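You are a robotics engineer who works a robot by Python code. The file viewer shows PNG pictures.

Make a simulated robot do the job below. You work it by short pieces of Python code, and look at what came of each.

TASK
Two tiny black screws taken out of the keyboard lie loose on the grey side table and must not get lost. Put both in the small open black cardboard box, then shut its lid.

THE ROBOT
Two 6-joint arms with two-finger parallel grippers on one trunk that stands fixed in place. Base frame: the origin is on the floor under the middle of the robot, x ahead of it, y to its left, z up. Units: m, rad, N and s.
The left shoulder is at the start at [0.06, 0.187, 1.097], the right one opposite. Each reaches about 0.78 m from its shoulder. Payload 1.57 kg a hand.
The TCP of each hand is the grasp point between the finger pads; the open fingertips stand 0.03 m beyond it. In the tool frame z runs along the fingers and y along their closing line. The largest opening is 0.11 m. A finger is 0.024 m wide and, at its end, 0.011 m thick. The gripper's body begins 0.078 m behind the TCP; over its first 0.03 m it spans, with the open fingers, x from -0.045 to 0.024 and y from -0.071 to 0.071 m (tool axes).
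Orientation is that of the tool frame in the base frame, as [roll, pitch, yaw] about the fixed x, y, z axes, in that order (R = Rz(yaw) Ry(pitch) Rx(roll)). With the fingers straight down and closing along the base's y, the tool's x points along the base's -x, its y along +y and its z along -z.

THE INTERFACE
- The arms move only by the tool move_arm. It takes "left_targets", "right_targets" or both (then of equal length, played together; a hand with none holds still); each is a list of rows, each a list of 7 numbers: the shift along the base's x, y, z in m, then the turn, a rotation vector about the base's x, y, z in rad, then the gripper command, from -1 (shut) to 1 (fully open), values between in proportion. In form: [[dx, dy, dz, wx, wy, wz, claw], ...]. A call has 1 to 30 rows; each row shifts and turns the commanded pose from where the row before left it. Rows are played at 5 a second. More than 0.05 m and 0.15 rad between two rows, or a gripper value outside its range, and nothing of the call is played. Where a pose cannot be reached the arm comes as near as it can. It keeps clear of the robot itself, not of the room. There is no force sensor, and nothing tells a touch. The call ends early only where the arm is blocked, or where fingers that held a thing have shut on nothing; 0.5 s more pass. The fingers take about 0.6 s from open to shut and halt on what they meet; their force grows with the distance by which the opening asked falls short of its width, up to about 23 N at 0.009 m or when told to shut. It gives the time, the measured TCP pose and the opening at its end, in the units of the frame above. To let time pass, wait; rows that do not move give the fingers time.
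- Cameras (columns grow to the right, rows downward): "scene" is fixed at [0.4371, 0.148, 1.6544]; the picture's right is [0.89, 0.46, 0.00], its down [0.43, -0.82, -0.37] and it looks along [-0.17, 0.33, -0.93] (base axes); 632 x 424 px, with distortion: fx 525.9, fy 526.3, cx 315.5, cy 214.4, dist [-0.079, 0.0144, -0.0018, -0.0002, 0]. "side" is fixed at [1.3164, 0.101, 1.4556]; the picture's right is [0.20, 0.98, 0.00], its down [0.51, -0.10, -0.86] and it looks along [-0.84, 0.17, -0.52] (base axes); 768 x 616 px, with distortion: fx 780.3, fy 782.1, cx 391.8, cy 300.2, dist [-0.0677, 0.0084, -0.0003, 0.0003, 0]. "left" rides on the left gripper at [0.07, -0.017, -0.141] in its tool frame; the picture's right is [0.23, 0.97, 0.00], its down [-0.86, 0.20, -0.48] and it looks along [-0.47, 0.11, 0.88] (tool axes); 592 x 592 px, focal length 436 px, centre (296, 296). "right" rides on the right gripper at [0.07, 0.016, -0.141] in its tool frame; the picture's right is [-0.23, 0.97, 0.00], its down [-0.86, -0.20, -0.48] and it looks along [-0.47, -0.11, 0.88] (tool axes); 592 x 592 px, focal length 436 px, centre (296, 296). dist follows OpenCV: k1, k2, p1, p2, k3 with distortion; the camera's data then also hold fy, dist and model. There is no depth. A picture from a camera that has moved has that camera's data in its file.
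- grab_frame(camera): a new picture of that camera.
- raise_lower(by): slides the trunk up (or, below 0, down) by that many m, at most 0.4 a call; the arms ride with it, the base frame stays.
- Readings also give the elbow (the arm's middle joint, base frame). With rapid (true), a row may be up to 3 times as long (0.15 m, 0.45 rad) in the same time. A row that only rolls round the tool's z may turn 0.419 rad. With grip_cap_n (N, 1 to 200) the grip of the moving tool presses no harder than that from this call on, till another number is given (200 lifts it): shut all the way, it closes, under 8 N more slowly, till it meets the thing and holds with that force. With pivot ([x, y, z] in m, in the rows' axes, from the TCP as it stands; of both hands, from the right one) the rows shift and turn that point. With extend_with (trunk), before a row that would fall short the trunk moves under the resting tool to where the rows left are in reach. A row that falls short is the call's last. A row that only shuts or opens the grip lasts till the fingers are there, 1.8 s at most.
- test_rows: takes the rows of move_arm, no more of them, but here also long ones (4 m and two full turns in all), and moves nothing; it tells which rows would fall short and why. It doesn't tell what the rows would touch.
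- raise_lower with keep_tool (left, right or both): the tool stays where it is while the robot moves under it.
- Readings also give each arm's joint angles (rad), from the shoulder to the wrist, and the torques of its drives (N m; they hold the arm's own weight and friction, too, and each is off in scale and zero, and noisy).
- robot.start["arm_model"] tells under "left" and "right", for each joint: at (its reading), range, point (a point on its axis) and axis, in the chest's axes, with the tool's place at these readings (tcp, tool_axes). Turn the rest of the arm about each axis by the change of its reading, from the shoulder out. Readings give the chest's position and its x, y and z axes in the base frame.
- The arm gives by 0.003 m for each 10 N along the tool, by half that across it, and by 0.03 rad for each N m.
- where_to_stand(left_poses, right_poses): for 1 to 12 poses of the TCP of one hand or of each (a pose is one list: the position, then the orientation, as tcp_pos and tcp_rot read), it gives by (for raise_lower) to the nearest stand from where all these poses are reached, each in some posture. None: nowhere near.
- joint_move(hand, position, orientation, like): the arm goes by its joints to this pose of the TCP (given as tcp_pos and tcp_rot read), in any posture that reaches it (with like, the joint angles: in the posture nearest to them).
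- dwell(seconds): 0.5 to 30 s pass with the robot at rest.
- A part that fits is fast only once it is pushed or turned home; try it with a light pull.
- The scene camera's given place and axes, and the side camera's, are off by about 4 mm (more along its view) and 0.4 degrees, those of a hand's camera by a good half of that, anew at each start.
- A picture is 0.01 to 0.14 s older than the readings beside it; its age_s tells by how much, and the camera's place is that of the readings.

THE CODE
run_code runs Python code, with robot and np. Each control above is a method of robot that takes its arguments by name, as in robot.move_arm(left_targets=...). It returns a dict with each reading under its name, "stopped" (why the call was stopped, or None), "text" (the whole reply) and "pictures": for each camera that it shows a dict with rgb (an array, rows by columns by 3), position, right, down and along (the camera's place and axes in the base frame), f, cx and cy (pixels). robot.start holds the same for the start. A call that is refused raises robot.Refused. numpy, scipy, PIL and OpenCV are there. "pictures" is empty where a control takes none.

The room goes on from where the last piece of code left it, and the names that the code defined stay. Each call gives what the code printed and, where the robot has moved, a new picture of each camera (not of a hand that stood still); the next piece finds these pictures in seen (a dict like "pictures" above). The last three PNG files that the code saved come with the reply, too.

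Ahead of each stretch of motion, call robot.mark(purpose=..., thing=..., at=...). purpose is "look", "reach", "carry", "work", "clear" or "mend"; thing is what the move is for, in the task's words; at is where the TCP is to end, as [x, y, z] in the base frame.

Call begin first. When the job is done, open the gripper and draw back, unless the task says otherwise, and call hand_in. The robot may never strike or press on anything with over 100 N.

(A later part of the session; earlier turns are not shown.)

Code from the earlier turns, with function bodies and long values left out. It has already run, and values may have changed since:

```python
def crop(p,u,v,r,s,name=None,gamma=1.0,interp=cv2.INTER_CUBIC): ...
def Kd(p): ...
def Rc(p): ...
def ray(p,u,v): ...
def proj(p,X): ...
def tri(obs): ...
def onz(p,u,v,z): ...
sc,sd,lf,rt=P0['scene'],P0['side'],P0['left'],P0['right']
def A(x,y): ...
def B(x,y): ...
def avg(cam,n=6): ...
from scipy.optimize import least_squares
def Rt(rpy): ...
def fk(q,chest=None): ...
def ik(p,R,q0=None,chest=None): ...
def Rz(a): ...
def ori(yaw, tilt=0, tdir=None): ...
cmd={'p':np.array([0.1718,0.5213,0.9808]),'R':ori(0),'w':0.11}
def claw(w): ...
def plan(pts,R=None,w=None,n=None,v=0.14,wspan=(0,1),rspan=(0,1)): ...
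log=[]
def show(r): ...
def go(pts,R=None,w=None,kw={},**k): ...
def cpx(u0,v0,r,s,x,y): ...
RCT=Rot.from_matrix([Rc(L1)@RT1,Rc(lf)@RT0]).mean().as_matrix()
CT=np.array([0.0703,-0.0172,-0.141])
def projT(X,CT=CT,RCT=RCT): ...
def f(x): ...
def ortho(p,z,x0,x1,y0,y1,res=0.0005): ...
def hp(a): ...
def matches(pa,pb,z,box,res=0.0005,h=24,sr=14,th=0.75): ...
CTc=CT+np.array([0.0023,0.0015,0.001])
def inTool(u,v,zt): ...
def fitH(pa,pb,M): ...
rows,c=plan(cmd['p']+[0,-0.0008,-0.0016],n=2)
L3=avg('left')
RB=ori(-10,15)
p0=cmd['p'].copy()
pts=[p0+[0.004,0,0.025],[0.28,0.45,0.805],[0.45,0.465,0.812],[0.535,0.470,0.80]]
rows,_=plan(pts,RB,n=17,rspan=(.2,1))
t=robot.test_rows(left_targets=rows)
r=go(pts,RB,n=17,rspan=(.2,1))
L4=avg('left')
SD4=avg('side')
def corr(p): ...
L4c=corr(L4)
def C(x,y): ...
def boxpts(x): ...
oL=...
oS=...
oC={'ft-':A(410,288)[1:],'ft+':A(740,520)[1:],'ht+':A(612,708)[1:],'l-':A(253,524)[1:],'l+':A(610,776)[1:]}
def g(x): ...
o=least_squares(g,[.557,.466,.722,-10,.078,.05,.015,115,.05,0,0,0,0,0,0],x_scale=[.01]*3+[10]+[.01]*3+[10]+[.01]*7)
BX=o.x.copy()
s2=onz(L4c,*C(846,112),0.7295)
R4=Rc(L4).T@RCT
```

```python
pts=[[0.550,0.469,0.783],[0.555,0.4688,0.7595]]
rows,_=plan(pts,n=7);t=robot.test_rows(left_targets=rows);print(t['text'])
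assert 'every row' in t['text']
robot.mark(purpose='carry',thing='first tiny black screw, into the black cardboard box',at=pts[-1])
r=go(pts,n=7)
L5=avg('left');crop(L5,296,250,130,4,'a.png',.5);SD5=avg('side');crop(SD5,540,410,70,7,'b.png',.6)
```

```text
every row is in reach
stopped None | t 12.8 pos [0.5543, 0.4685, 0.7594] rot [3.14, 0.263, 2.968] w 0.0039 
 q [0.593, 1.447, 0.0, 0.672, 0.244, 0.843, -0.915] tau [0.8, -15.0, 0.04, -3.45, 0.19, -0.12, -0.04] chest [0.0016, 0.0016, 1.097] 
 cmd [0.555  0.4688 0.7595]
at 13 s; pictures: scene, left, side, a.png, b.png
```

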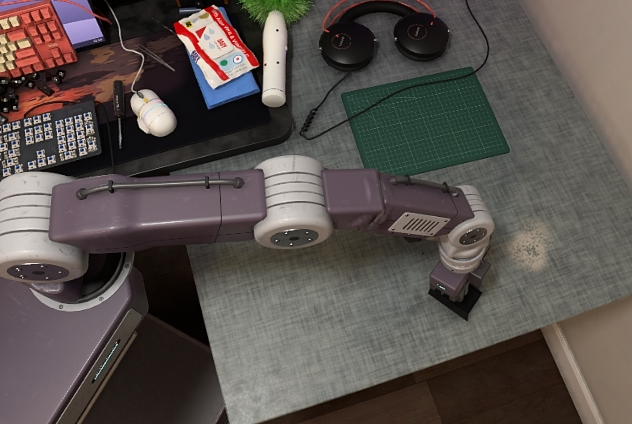

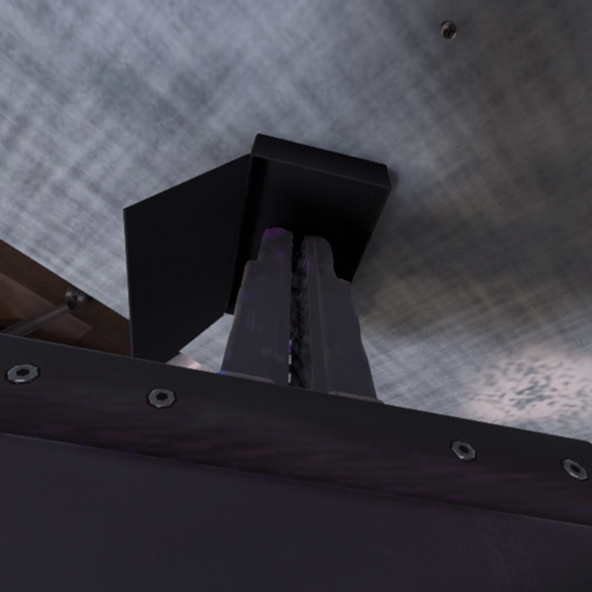

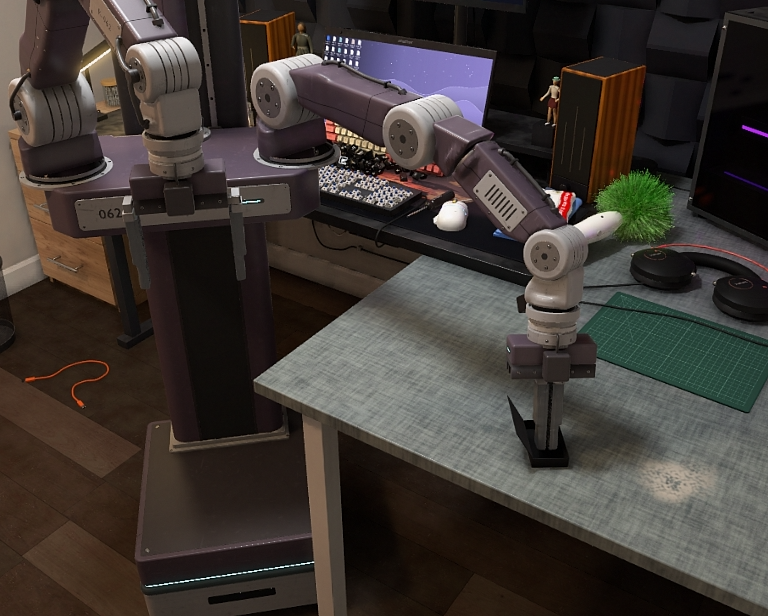

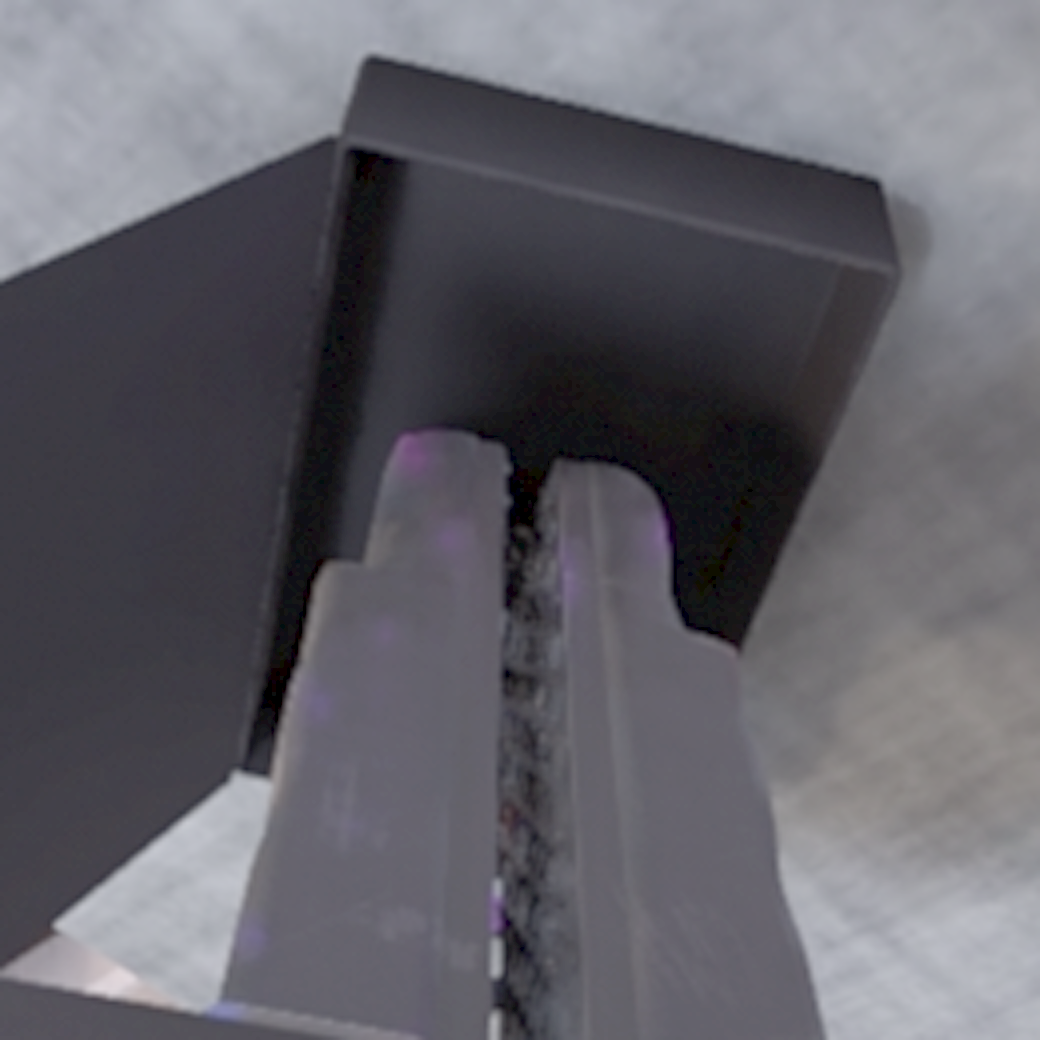

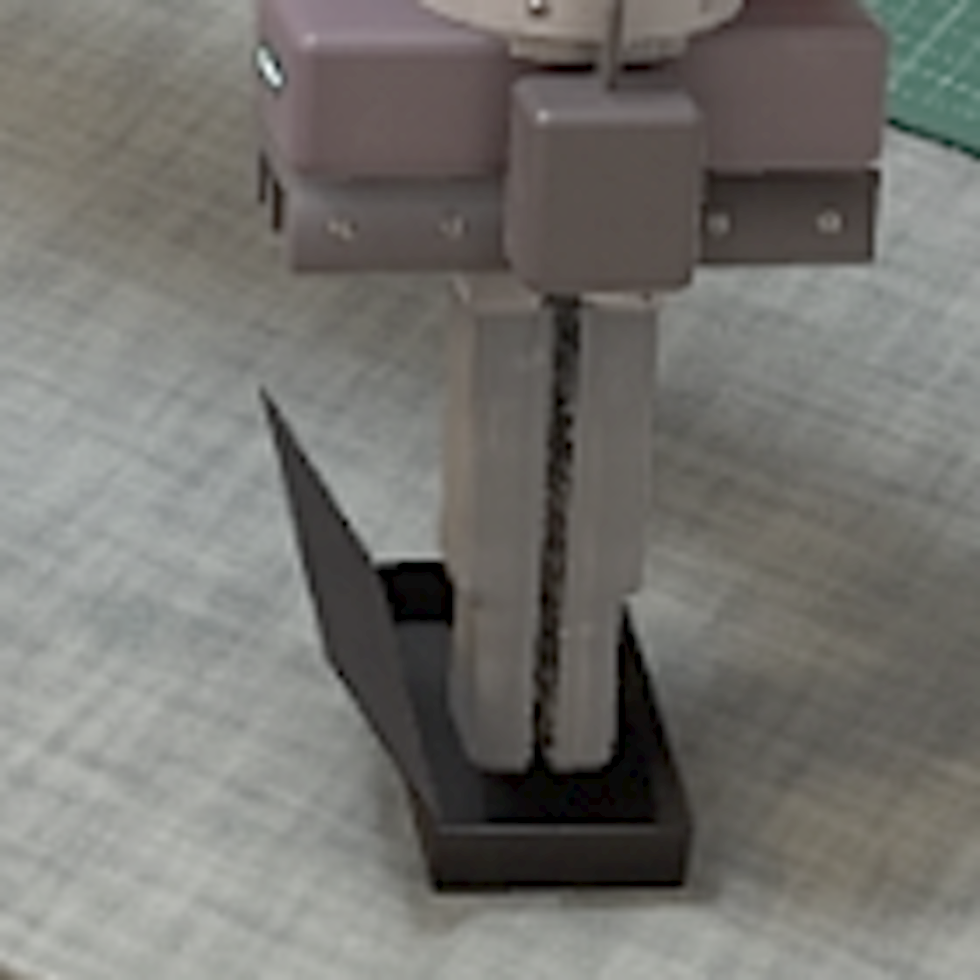

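```python
L5c=corr(L5)
print(onz(L5c,448.5,31,0.7295),tri([(L4c,407.7,67.5),(L5c,448.5,31)]))
robot.mark(purpose='clear',thing='first tiny black screw',at=[0.545,0.470,0.795])
r=robot.move_arm(left_targets=[[0,0,0,0,0,0,claw(0.014)]]);cmd['w']=0.014;show(r)
L6=avg('left');crop(L6,296,250,65,8,'a.png',.4)
R2=ori(-10,2)
pts=[[0.547,0.470,0.787],[0.515,0.487,0.80],[0.4795,0.5075,0.782]]
print(ik(np.array([0.4795,0.5075,0.754]),R2))
rows,_=plan(pts,R2,n=10,rspan=(.25,1));t=robot.test_rows(left_targets=rows);print(t['text'])
```

```text
[0.4774 0.5073 0.7295] (array([0.4792, 0.5097, 0.7191]), [0.0004, 0.0004])
stopped None | t 13.6 pos [0.5546, 0.4689, 0.7591] rot [-3.142, 0.261, 2.968] w 0.0135 
 q [0.593, 1.456, 0.0, 0.656, 0.243, 0.853, -0.911] tau [1.16, -14.7, 0.1, -3.61, 0.21, -0.11, -0.07] chest [0.0016, 0.0015, 1.097] 
 cmd [0.555  0.4688 0.7595]
(array([ 0.6619,  1.4586,  0.    ,  0.6427,  0.0304,  1.0171, -0.8518]), 0.0)
every row is in reach
at 15 s; pictures: scene, left, side, a.png
```

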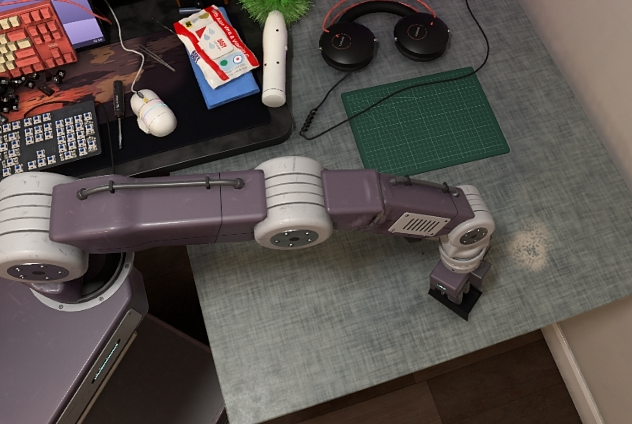

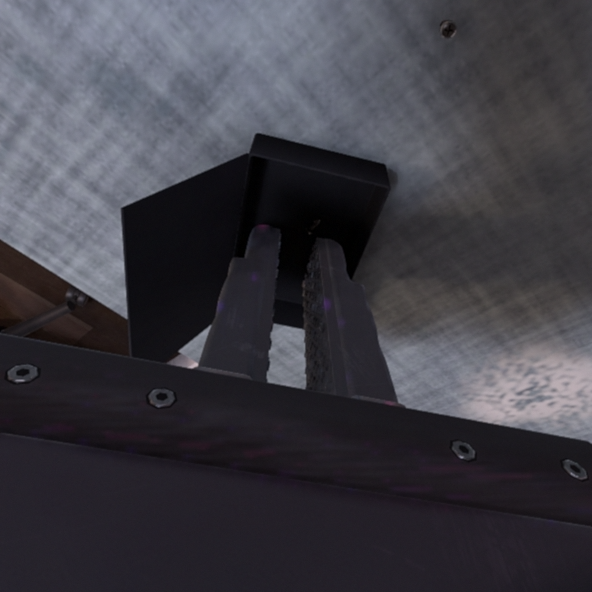

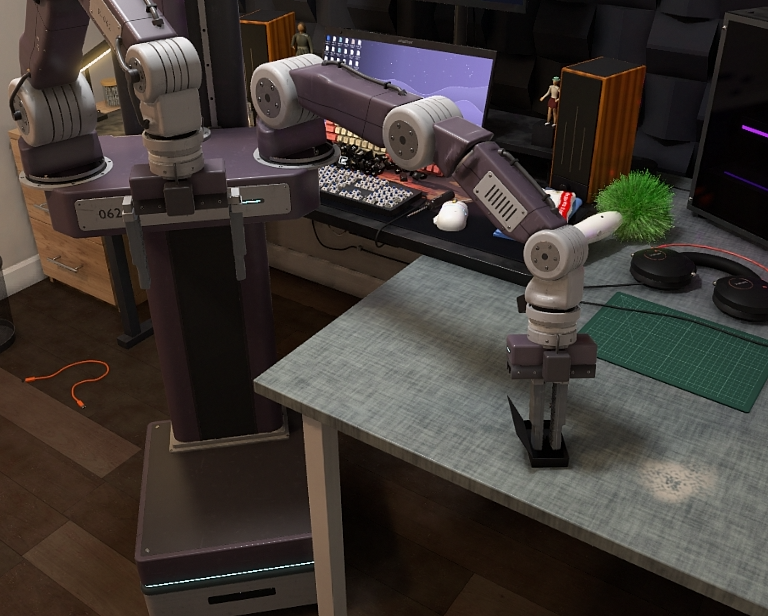

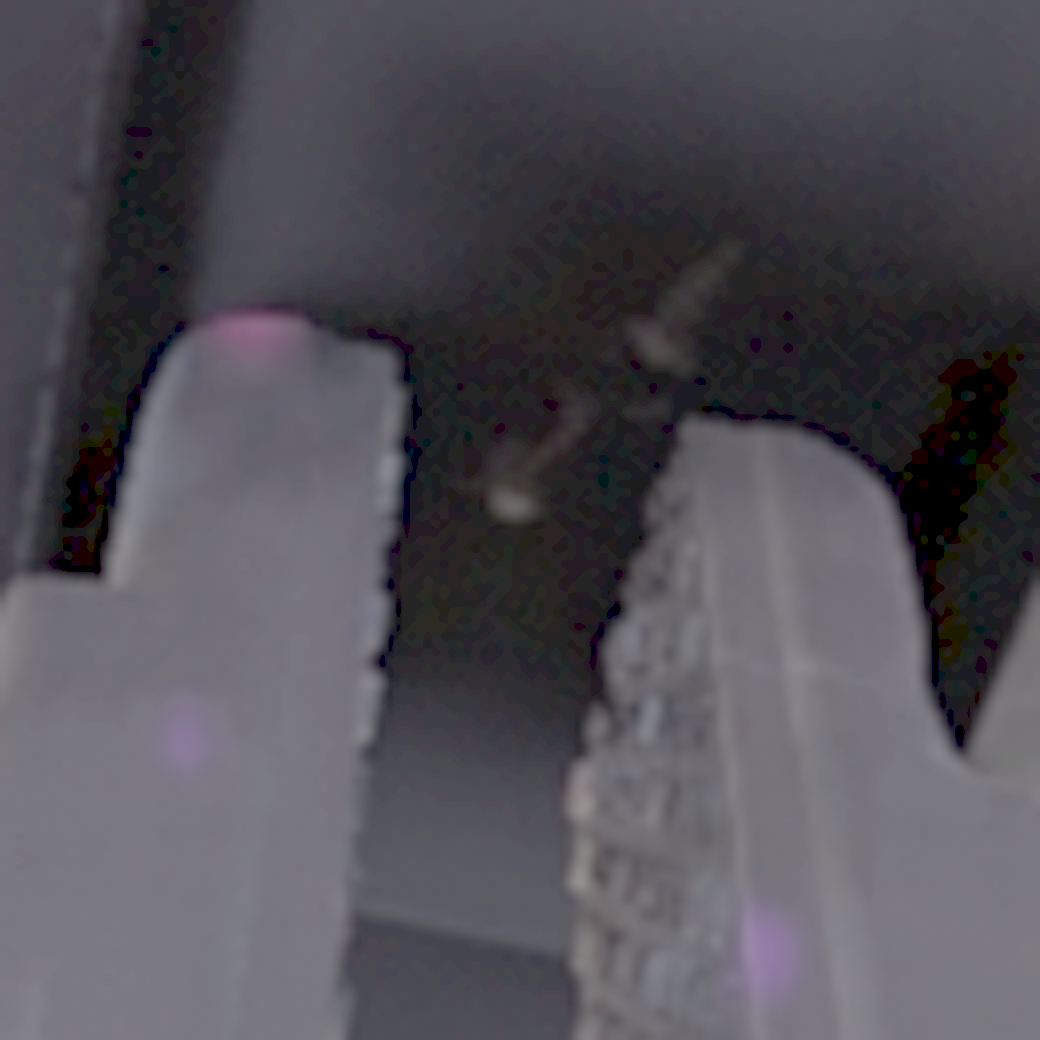

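```python
robot.mark(purpose='reach',thing='second tiny black screw',at=[0.4795,0.5075,0.7545])
rows,c=plan(pts,R2,n=10,rspan=(.25,1))
for q in rows[5:]:q[6]=claw(0.019)
c['w']=0.019
r=robot.move_arm(left_targets=rows);cmd.update(c);log.append((dict(cmd),r));show(r)
L7=avg('left',3);print({k:v for k,v in L7.items() if k not in('rgb','rd')})
crop(L7,296,250,50,10,'a.png',.6);SD7=avg('side',4);crop(SD7,540,420,50,10,'b.png',.5)
print(fk(r['left_joint angles'],np.array(r['chest position']))[0])
```

```text
stopped None | t 18.2 pos [0.4783, 0.506, 0.7824] rot [-3.137, 0.038, 2.968] w 0.0191 
 q [0.663, 1.344, 0.0, 0.773, 0.037, 1.0, -0.857] tau [1.37, -14.53, -0.03, -3.14, -0.01, -0.03, -0.1] chest [0.0015, 0.0017, 1.097] 
 cmd [0.4795 0.5075 0.782 ]
{'position': array([0.4002, 0.5001, 0.9205]), 'right': array([-0.0543,  0.9984, -0.0116]), 'down': array([0.8588, 0.0526, 0.5097]), 'along': array([ 0.5095,  0.0177, -0.8603]), 'f': 436.2, 'cx': 296.0, 'cy': 296.0, 'age_s': 0.039}
[0.4787 0.5039 0.7842]
at 18 s; pictures: scene, left, side, a.png, b.png
```

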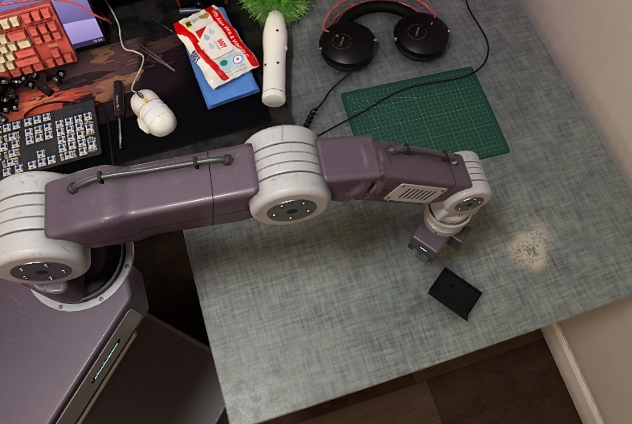

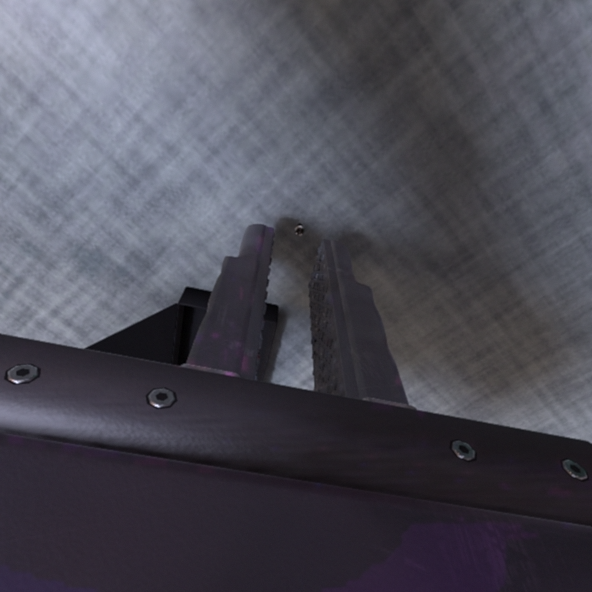

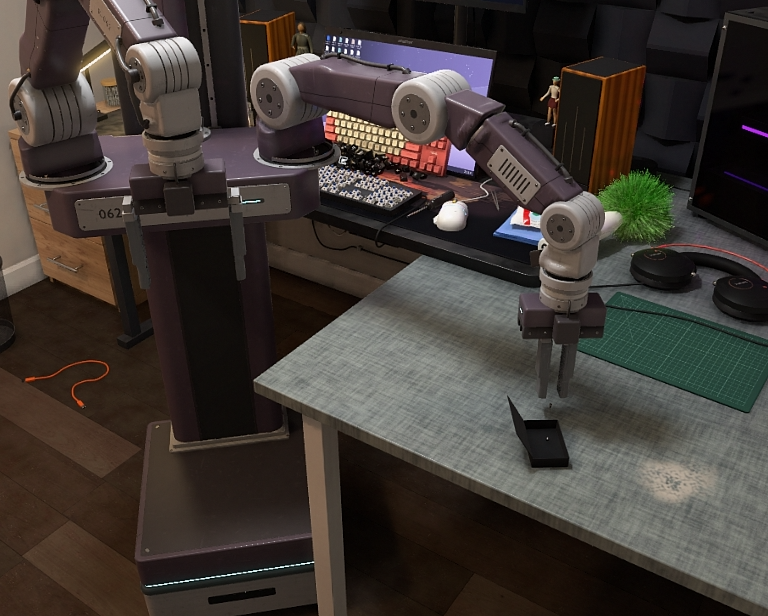

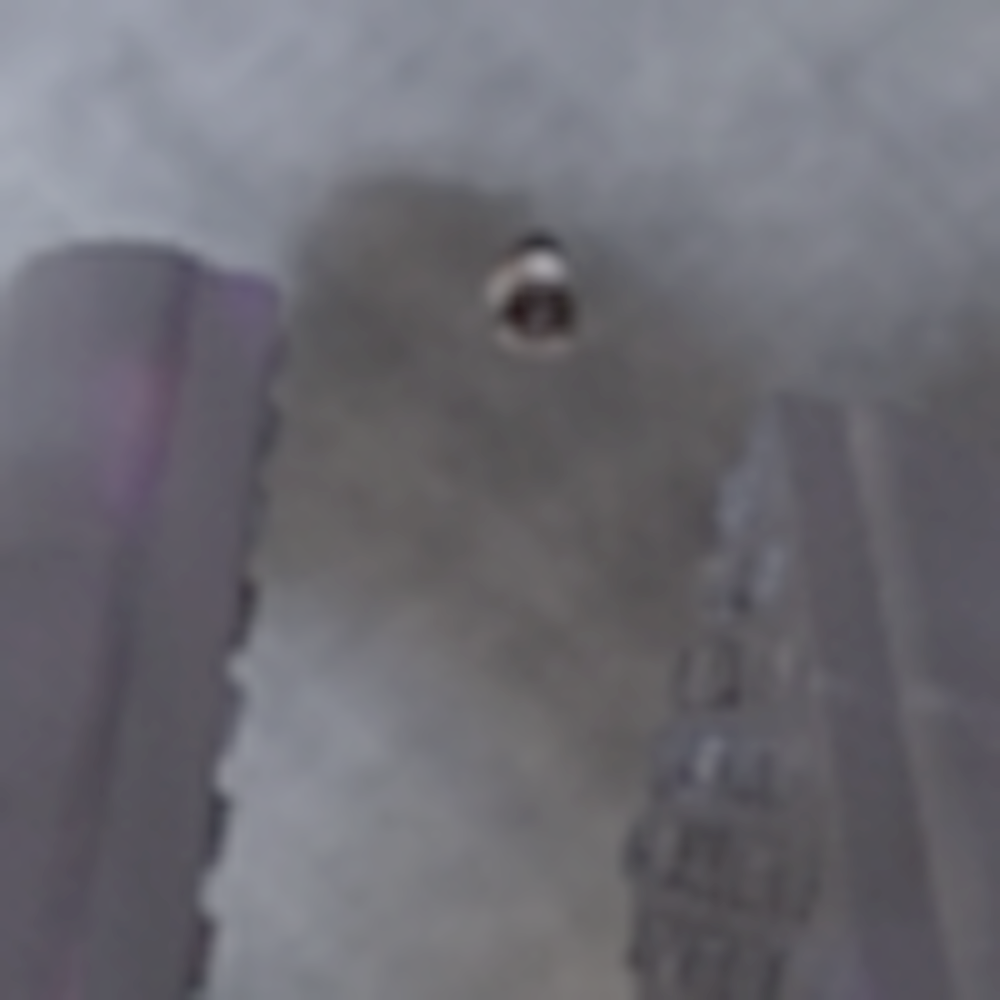

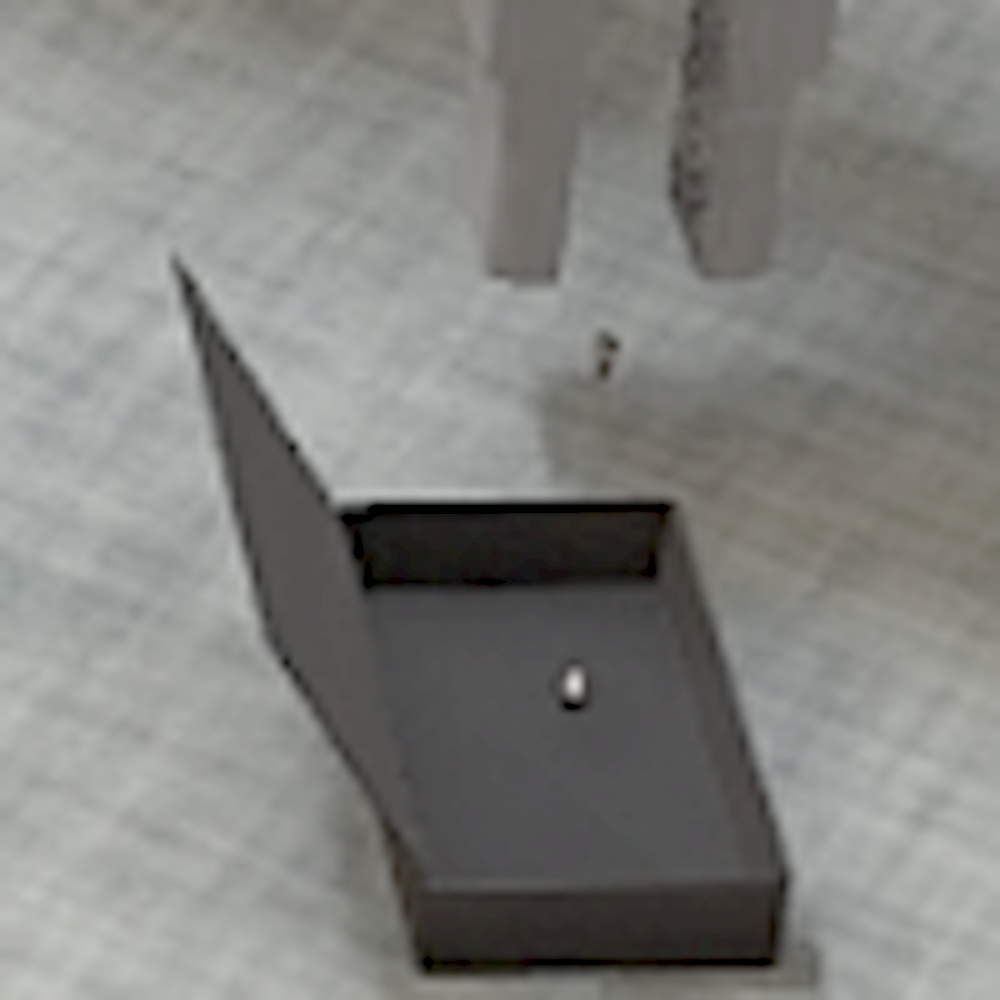

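```python
L7c=corr(L7);u7=cpx(296,250,50,10,535,304)
print(tri([(L4c,407.7,67.5),(L7c,*u7)]),tri([(L5c,448.5,31),(L7c,*u7)]))
M=matches(L4c,L7c,.723,(.40,.52,.38,.62));X=np.array([np.r_[tri([(L4c,m[0],m[1]),(L7c,m[2],m[3])])] for m in M]);print(len(M),np.median(X,0))
st=inTool(*u7,0.7827-0.7308);print(st)
d=R2@(st-np.array([0.003,0,0.0245]));print(d)
tgt=cmd['p']+d;tgt[2]=0.7545;print(tgt)
assert np.linalg.norm(d[:2])<.006
r=go(tgt,n=6)
L8=avg('left',3);print({k:v for k,v in L8.items() if k not in('rgb','rd')})
crop(L8,296,250,50,10,'a.png',.6);SD8=avg('side',4);crop(SD8,550,400,25,20,'b.png',.7)
```

```text
(array([0.4742, 0.506 , 0.734 ]), [0.0009, 0.0009]) (array([0.4764, 0.5064, 0.7293]), [0.0013, 0.0013])
10 [0.4894 0.4348 0.7246 0.0007 0.0007]
[0.0047 0.0022 0.0519]
[-0.0004  0.0023 -0.0274]
[0.4791 0.5098 0.7545]
stopped None | t 19.9 pos [0.4773, 0.5082, 0.7555] rot [-3.137, 0.038, 2.968] w 0.0191 
 q [0.67, 1.443, 0.0, 0.67, 0.037, 1.005, -0.862] tau [1.28, -14.42, 0.11, -3.04, 0.04, -0.03, -0.1] chest [0.0015, 0.0017, 1.097] 
 cmd [0.4791 0.5098 0.7545]
{'position': array([0.4025, 0.5057, 0.8925]), 'right': array([-0.0545,  0.9984, -0.0122]), 'down': array([0.8581, 0.0531, 0.5107]), 'along': array([ 0.5105,  0.0174, -0.8597]), 'f': 436.2, 'cx': 296.0, 'cy': 296.0, 'age_s': 0.027}
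at 20 s; pictures: scene, left, side, a.png, b.png
```

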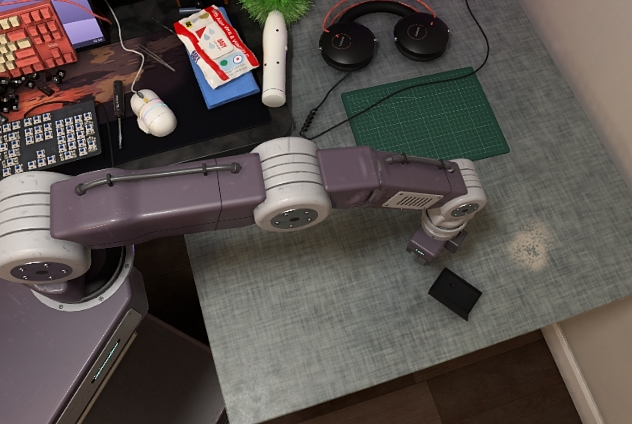

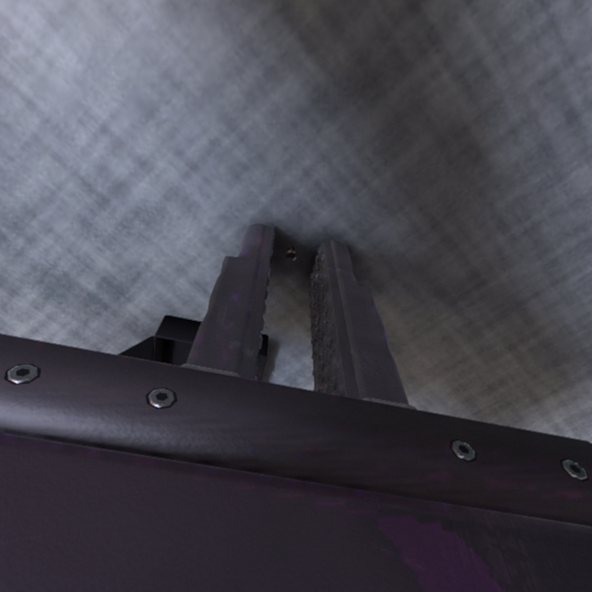

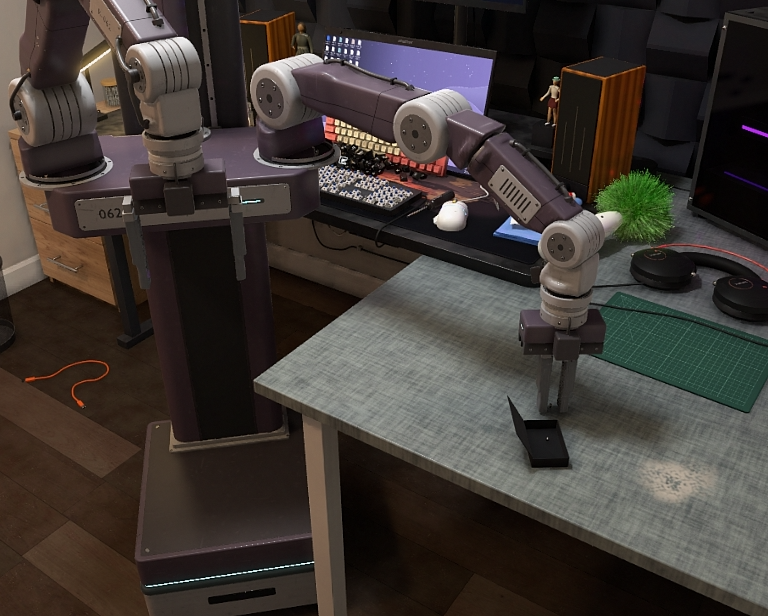

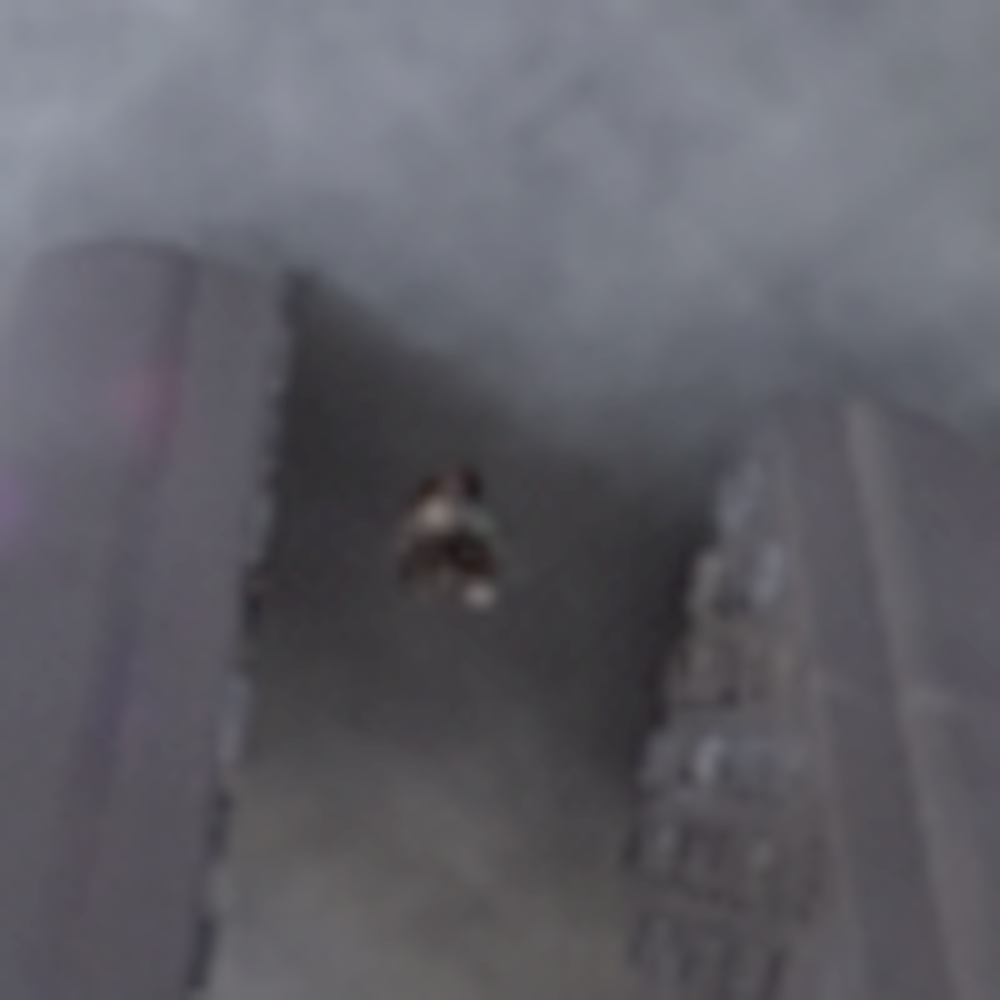

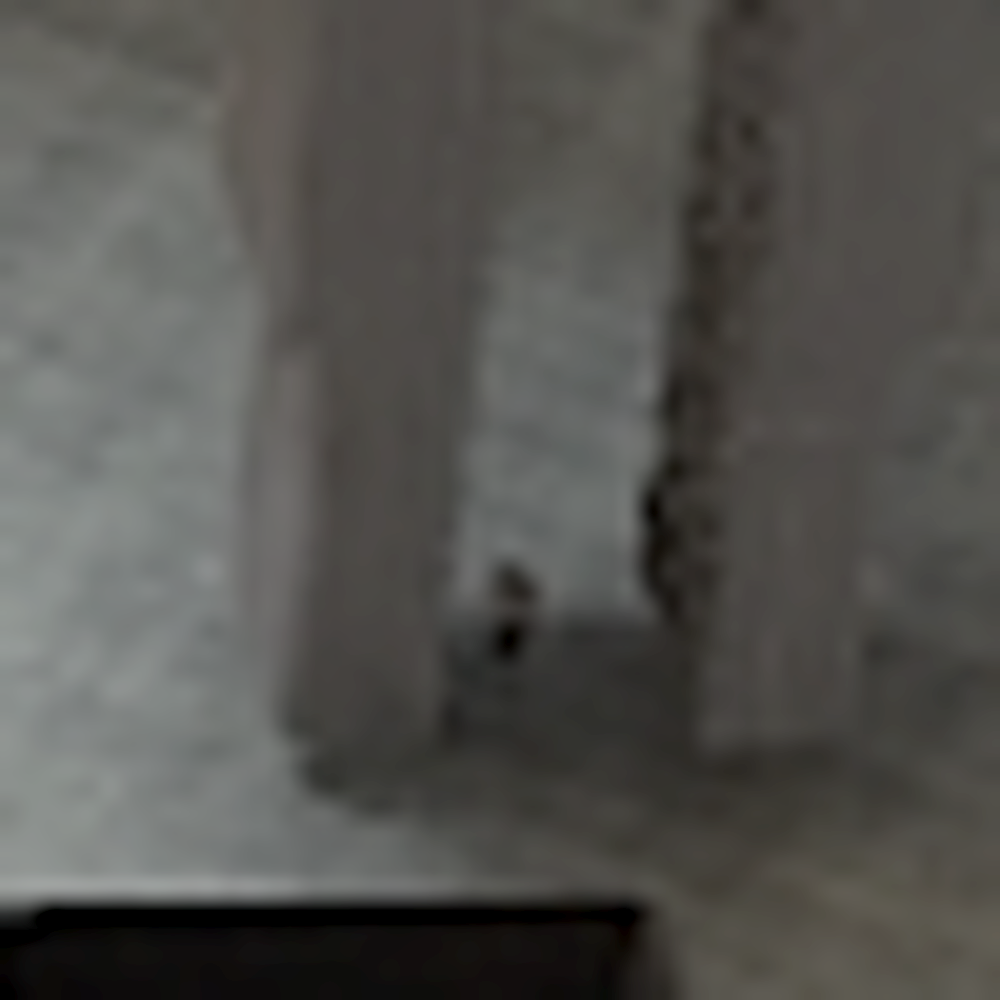

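```python
st=inTool(*cpx(296,250,50,10,450,556),0.025);print(st)
rows,c=plan(cmd['p']+R2@np.array([0,st[1],0.0003]),n=2)
rows+=[[0,0,0,0,0,0,claw(0.019)],[0,0,0,0,0,0,-1]];c['w']=0
r=robot.move_arm(left_targets=rows,grip_cap_n=6);cmd.update(c);log.append((dict(cmd),r));show(r)
L9=avg('left',3)
crop(L9,296,250,50,10,'a.png',.5)
sdc=dict(sd);sdc['position']=sd['position']-BX[9:12]
print('screw1 in box',onz(sdc,*cpx(540,420,50,10,573,688),0.726))
```

```text
[ 0.0028 -0.0012  0.025 ]
stopped None | t 22.4 pos [0.4782, 0.5089, 0.7549] rot [3.142, 0.036, 2.969] w 0.004 
 q [0.668, 1.433, 0.0, 0.691, 0.031, 0.993, -0.859] tau [1.26, -14.66, 0.1, -3.27, 0.0, 0.03, -0.09] chest [0.0015, 0.0016, 1.097] 
 cmd [0.4789 0.5085 0.7542]
screw1 in box [0.5441 0.4763 0.726 ]
at 22 s; pictures: scene, left, side, a.png
```

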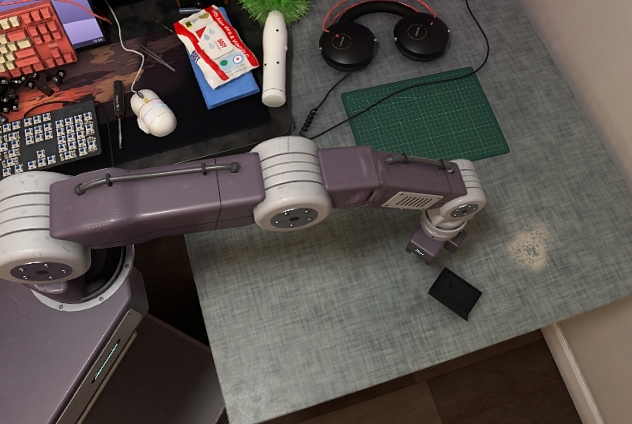

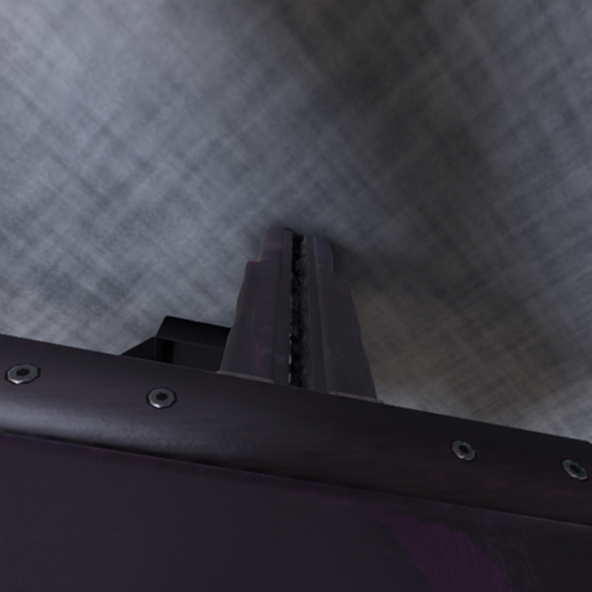

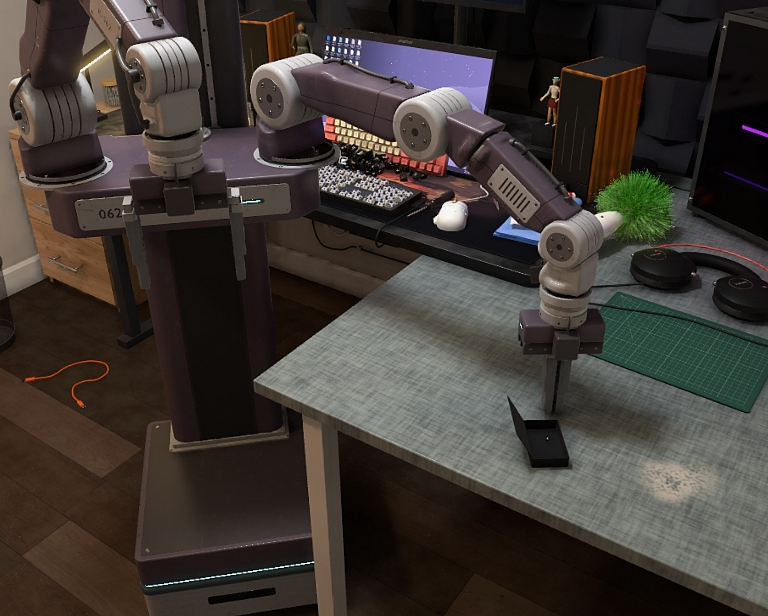

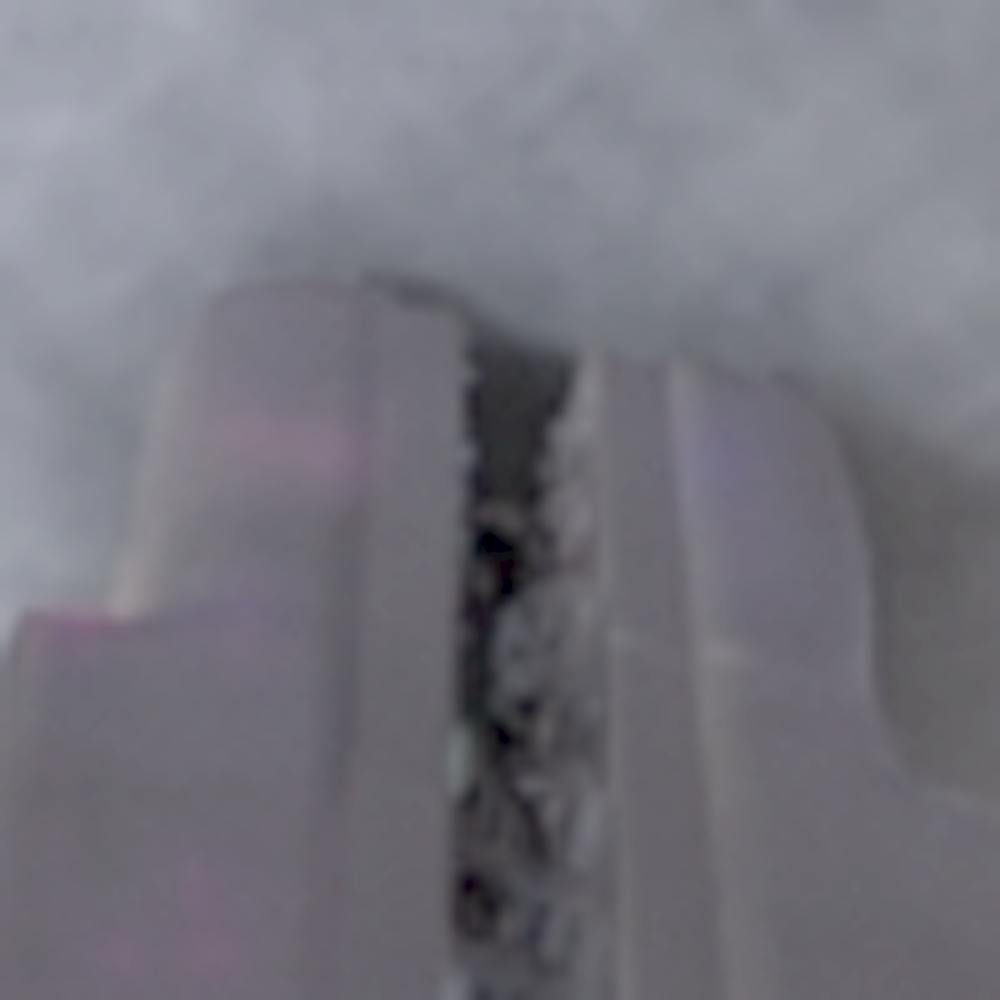

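```python
p0=cmd['p'].copy()
pts=[p0+[0.002,-0.001,0.026],[0.515,0.487,0.80],[0.555,0.469,0.787],[0.5605,0.4678,0.7595]]
rows,_=plan(pts,RB,n=14,rspan=(.1,.7));t=robot.test_rows(left_targets=rows);print(t['text'])
assert 'every row' in t['text']
robot.mark(purpose='carry',thing='second tiny black screw, into the black cardboard box',at=pts[-1])
r=go(pts,RB,n=14,rspan=(.1,.7))
L10=avg('left',3);crop(L10,296,250,130,4,'a.png',.45);SD10=avg('side',3);crop(SD10,540,410,70,7,'b.png',.6)
```

```text
every row is in reach
stopped None | t 25.5 pos [0.5598, 0.4675, 0.7594] rot [-3.14, 0.262, 2.967] w 0.004 
 q [0.586, 1.487, 0.0, 0.586, 0.232, 0.888, -0.89] tau [1.14, -15.02, -0.03, -3.39, 0.24, -0.16, -0.08] chest [0.0017, 0.0016, 1.097] 
 cmd [0.5605 0.4678 0.7595]
at 26 s; pictures: scene, left, side, a.png, b.png
```

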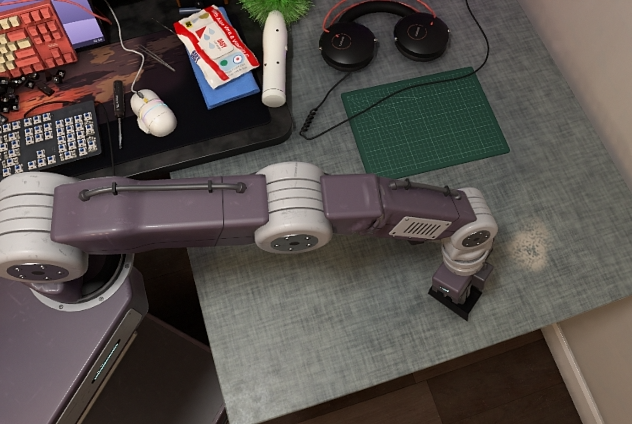

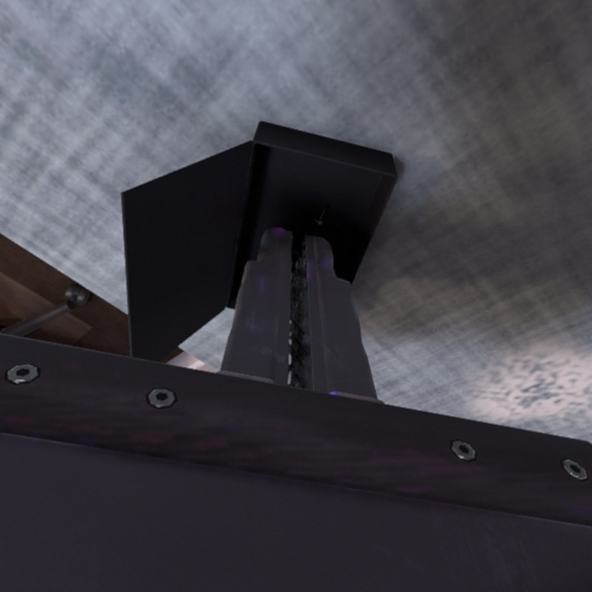

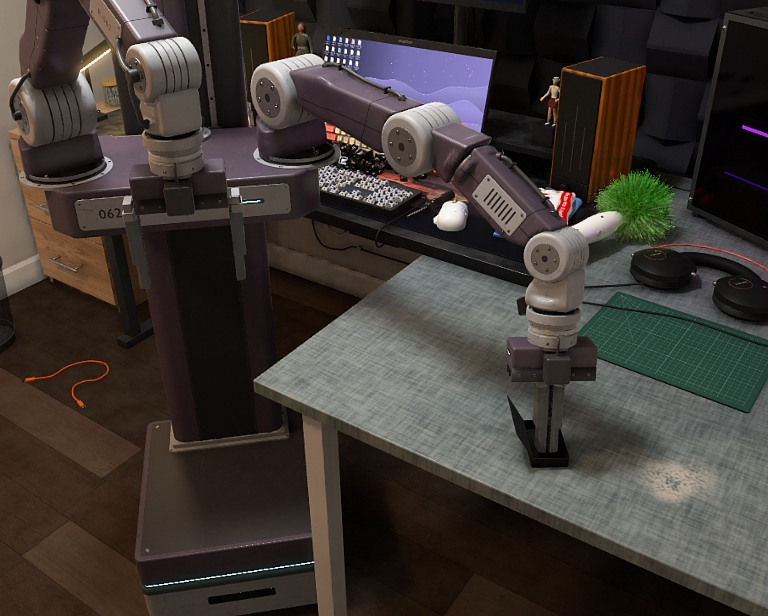

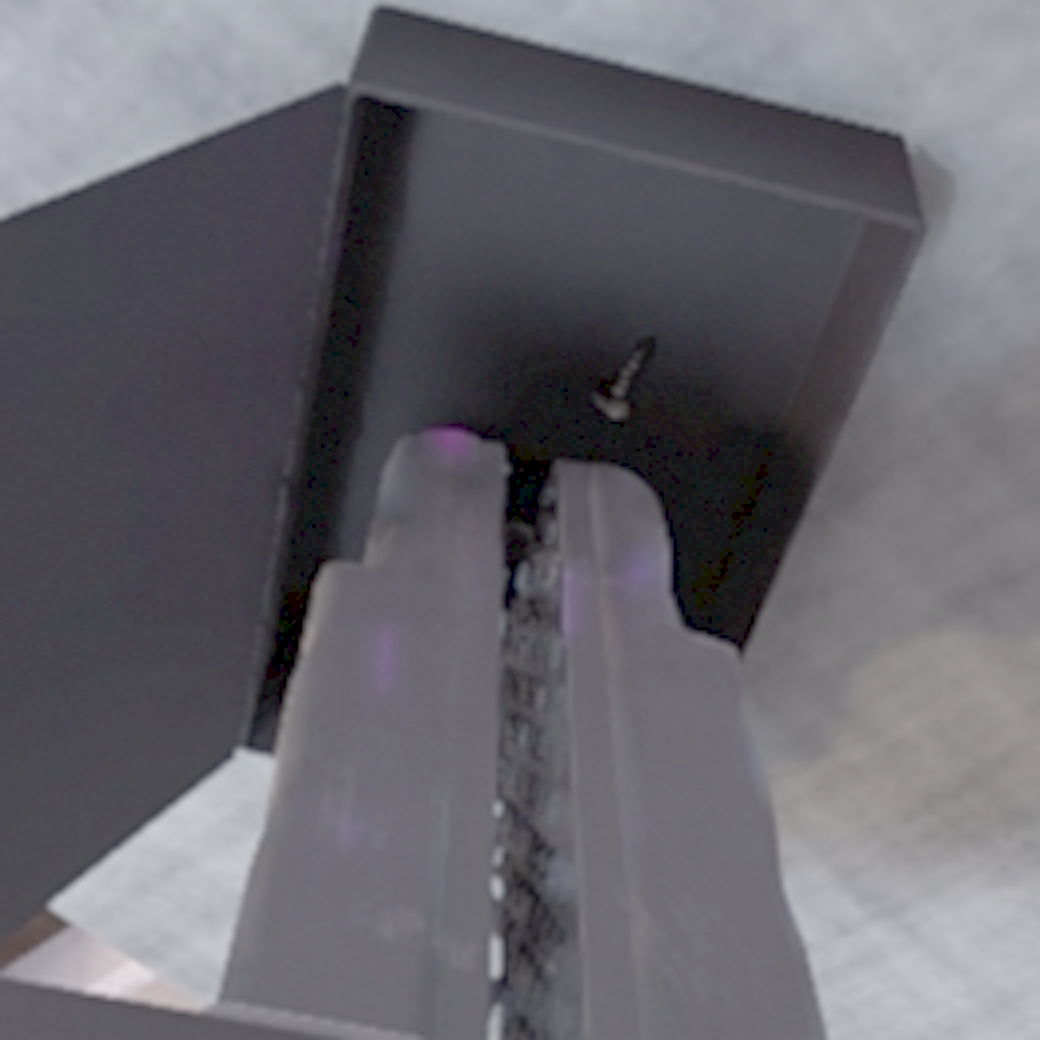

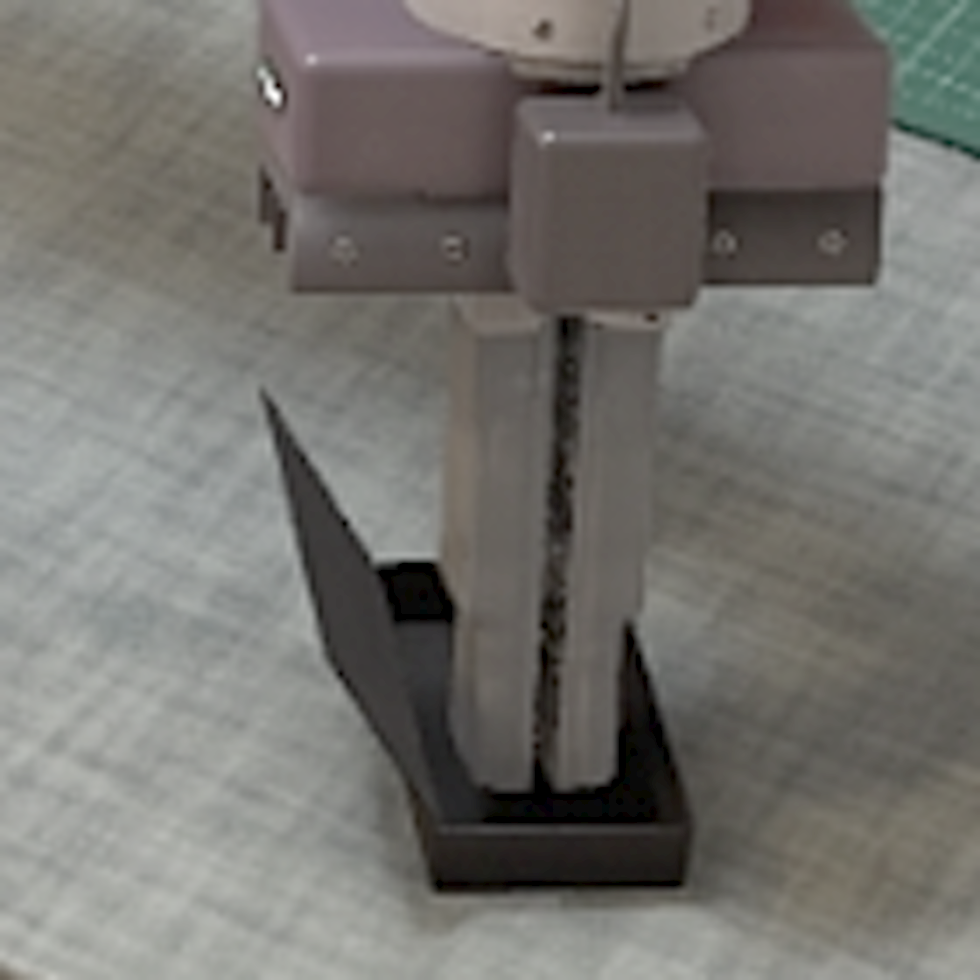

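```python
e1=Rz(BX[3])@[1,0,0];e2=Rz(BX[3])@[0,1,0];ez=np.array([0,0,1.])
b=boxpts(BX);HM=(b['ht-']+b['ht+'])/2
def tcpAt(y,z): return HM+e1*0.001+e2*y+ez*(z+0.0318)
robot.mark(purpose='clear',thing='second tiny black screw',at=[0.555,0.466,0.80])
r=robot.move_arm(left_targets=[[0,0,0,0,0,0,claw(0.014)]]);cmd['w']=0.014;show(r)
pts=[[0.557,0.467,0.795],tcpAt(0.0,0.056),tcpAt(-0.035,0.058),tcpAt(-0.047,0.049),tcpAt(-0.047,0.036)]
rows,c=plan(pts,n=13)
for q in rows[6:]:q[6]=-1
c['w']=0
t=robot.test_rows(left_targets=rows);print(t['text']);assert 'every row' in t['text']
robot.mark(purpose='reach',thing='lid of the black cardboard box',at=[float(v) for v in pts[-1]])
r=robot.move_arm(left_targets=rows);cmd.update(c);log.append((dict(cmd),r));show(r)
L11=avg('left',3);crop(L11,360,230,130,4,'a.png',.45);SD11=avg('side',3);crop(SD11,530,410,70,7,'b.png',.5)
```

```text
stopped None | t 26.2 pos [0.56, 0.4673, 0.7597] rot [-3.14, 0.262, 2.967] w 0.014 
 q [0.585, 1.489, 0.0, 0.581, 0.232, 0.892, -0.888] tau [1.0, -14.24, 0.01, -3.84, 0.16, -0.04, -0.07] chest [0.0016, 0.0015, 1.097] 
 cmd [0.5605 0.4678 0.7595]
every row is in reach
stopped None | t 29.3 pos [0.545, 0.3967, 0.8063] rot [-3.137, 0.257, 2.968] w 0.0 
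 q [0.478, 1.114, 0.0, 1.223, 0.274, 0.616, -0.86] tau [1.29, -13.0, -0.03, -2.96, 0.25, -0.15, -0.12] chest [0.0016, 0.0013, 1.097] 
 cmd [0.5457 0.3969 0.8064]
at 29 s; pictures: scene, left, side, a.png, b.png
```

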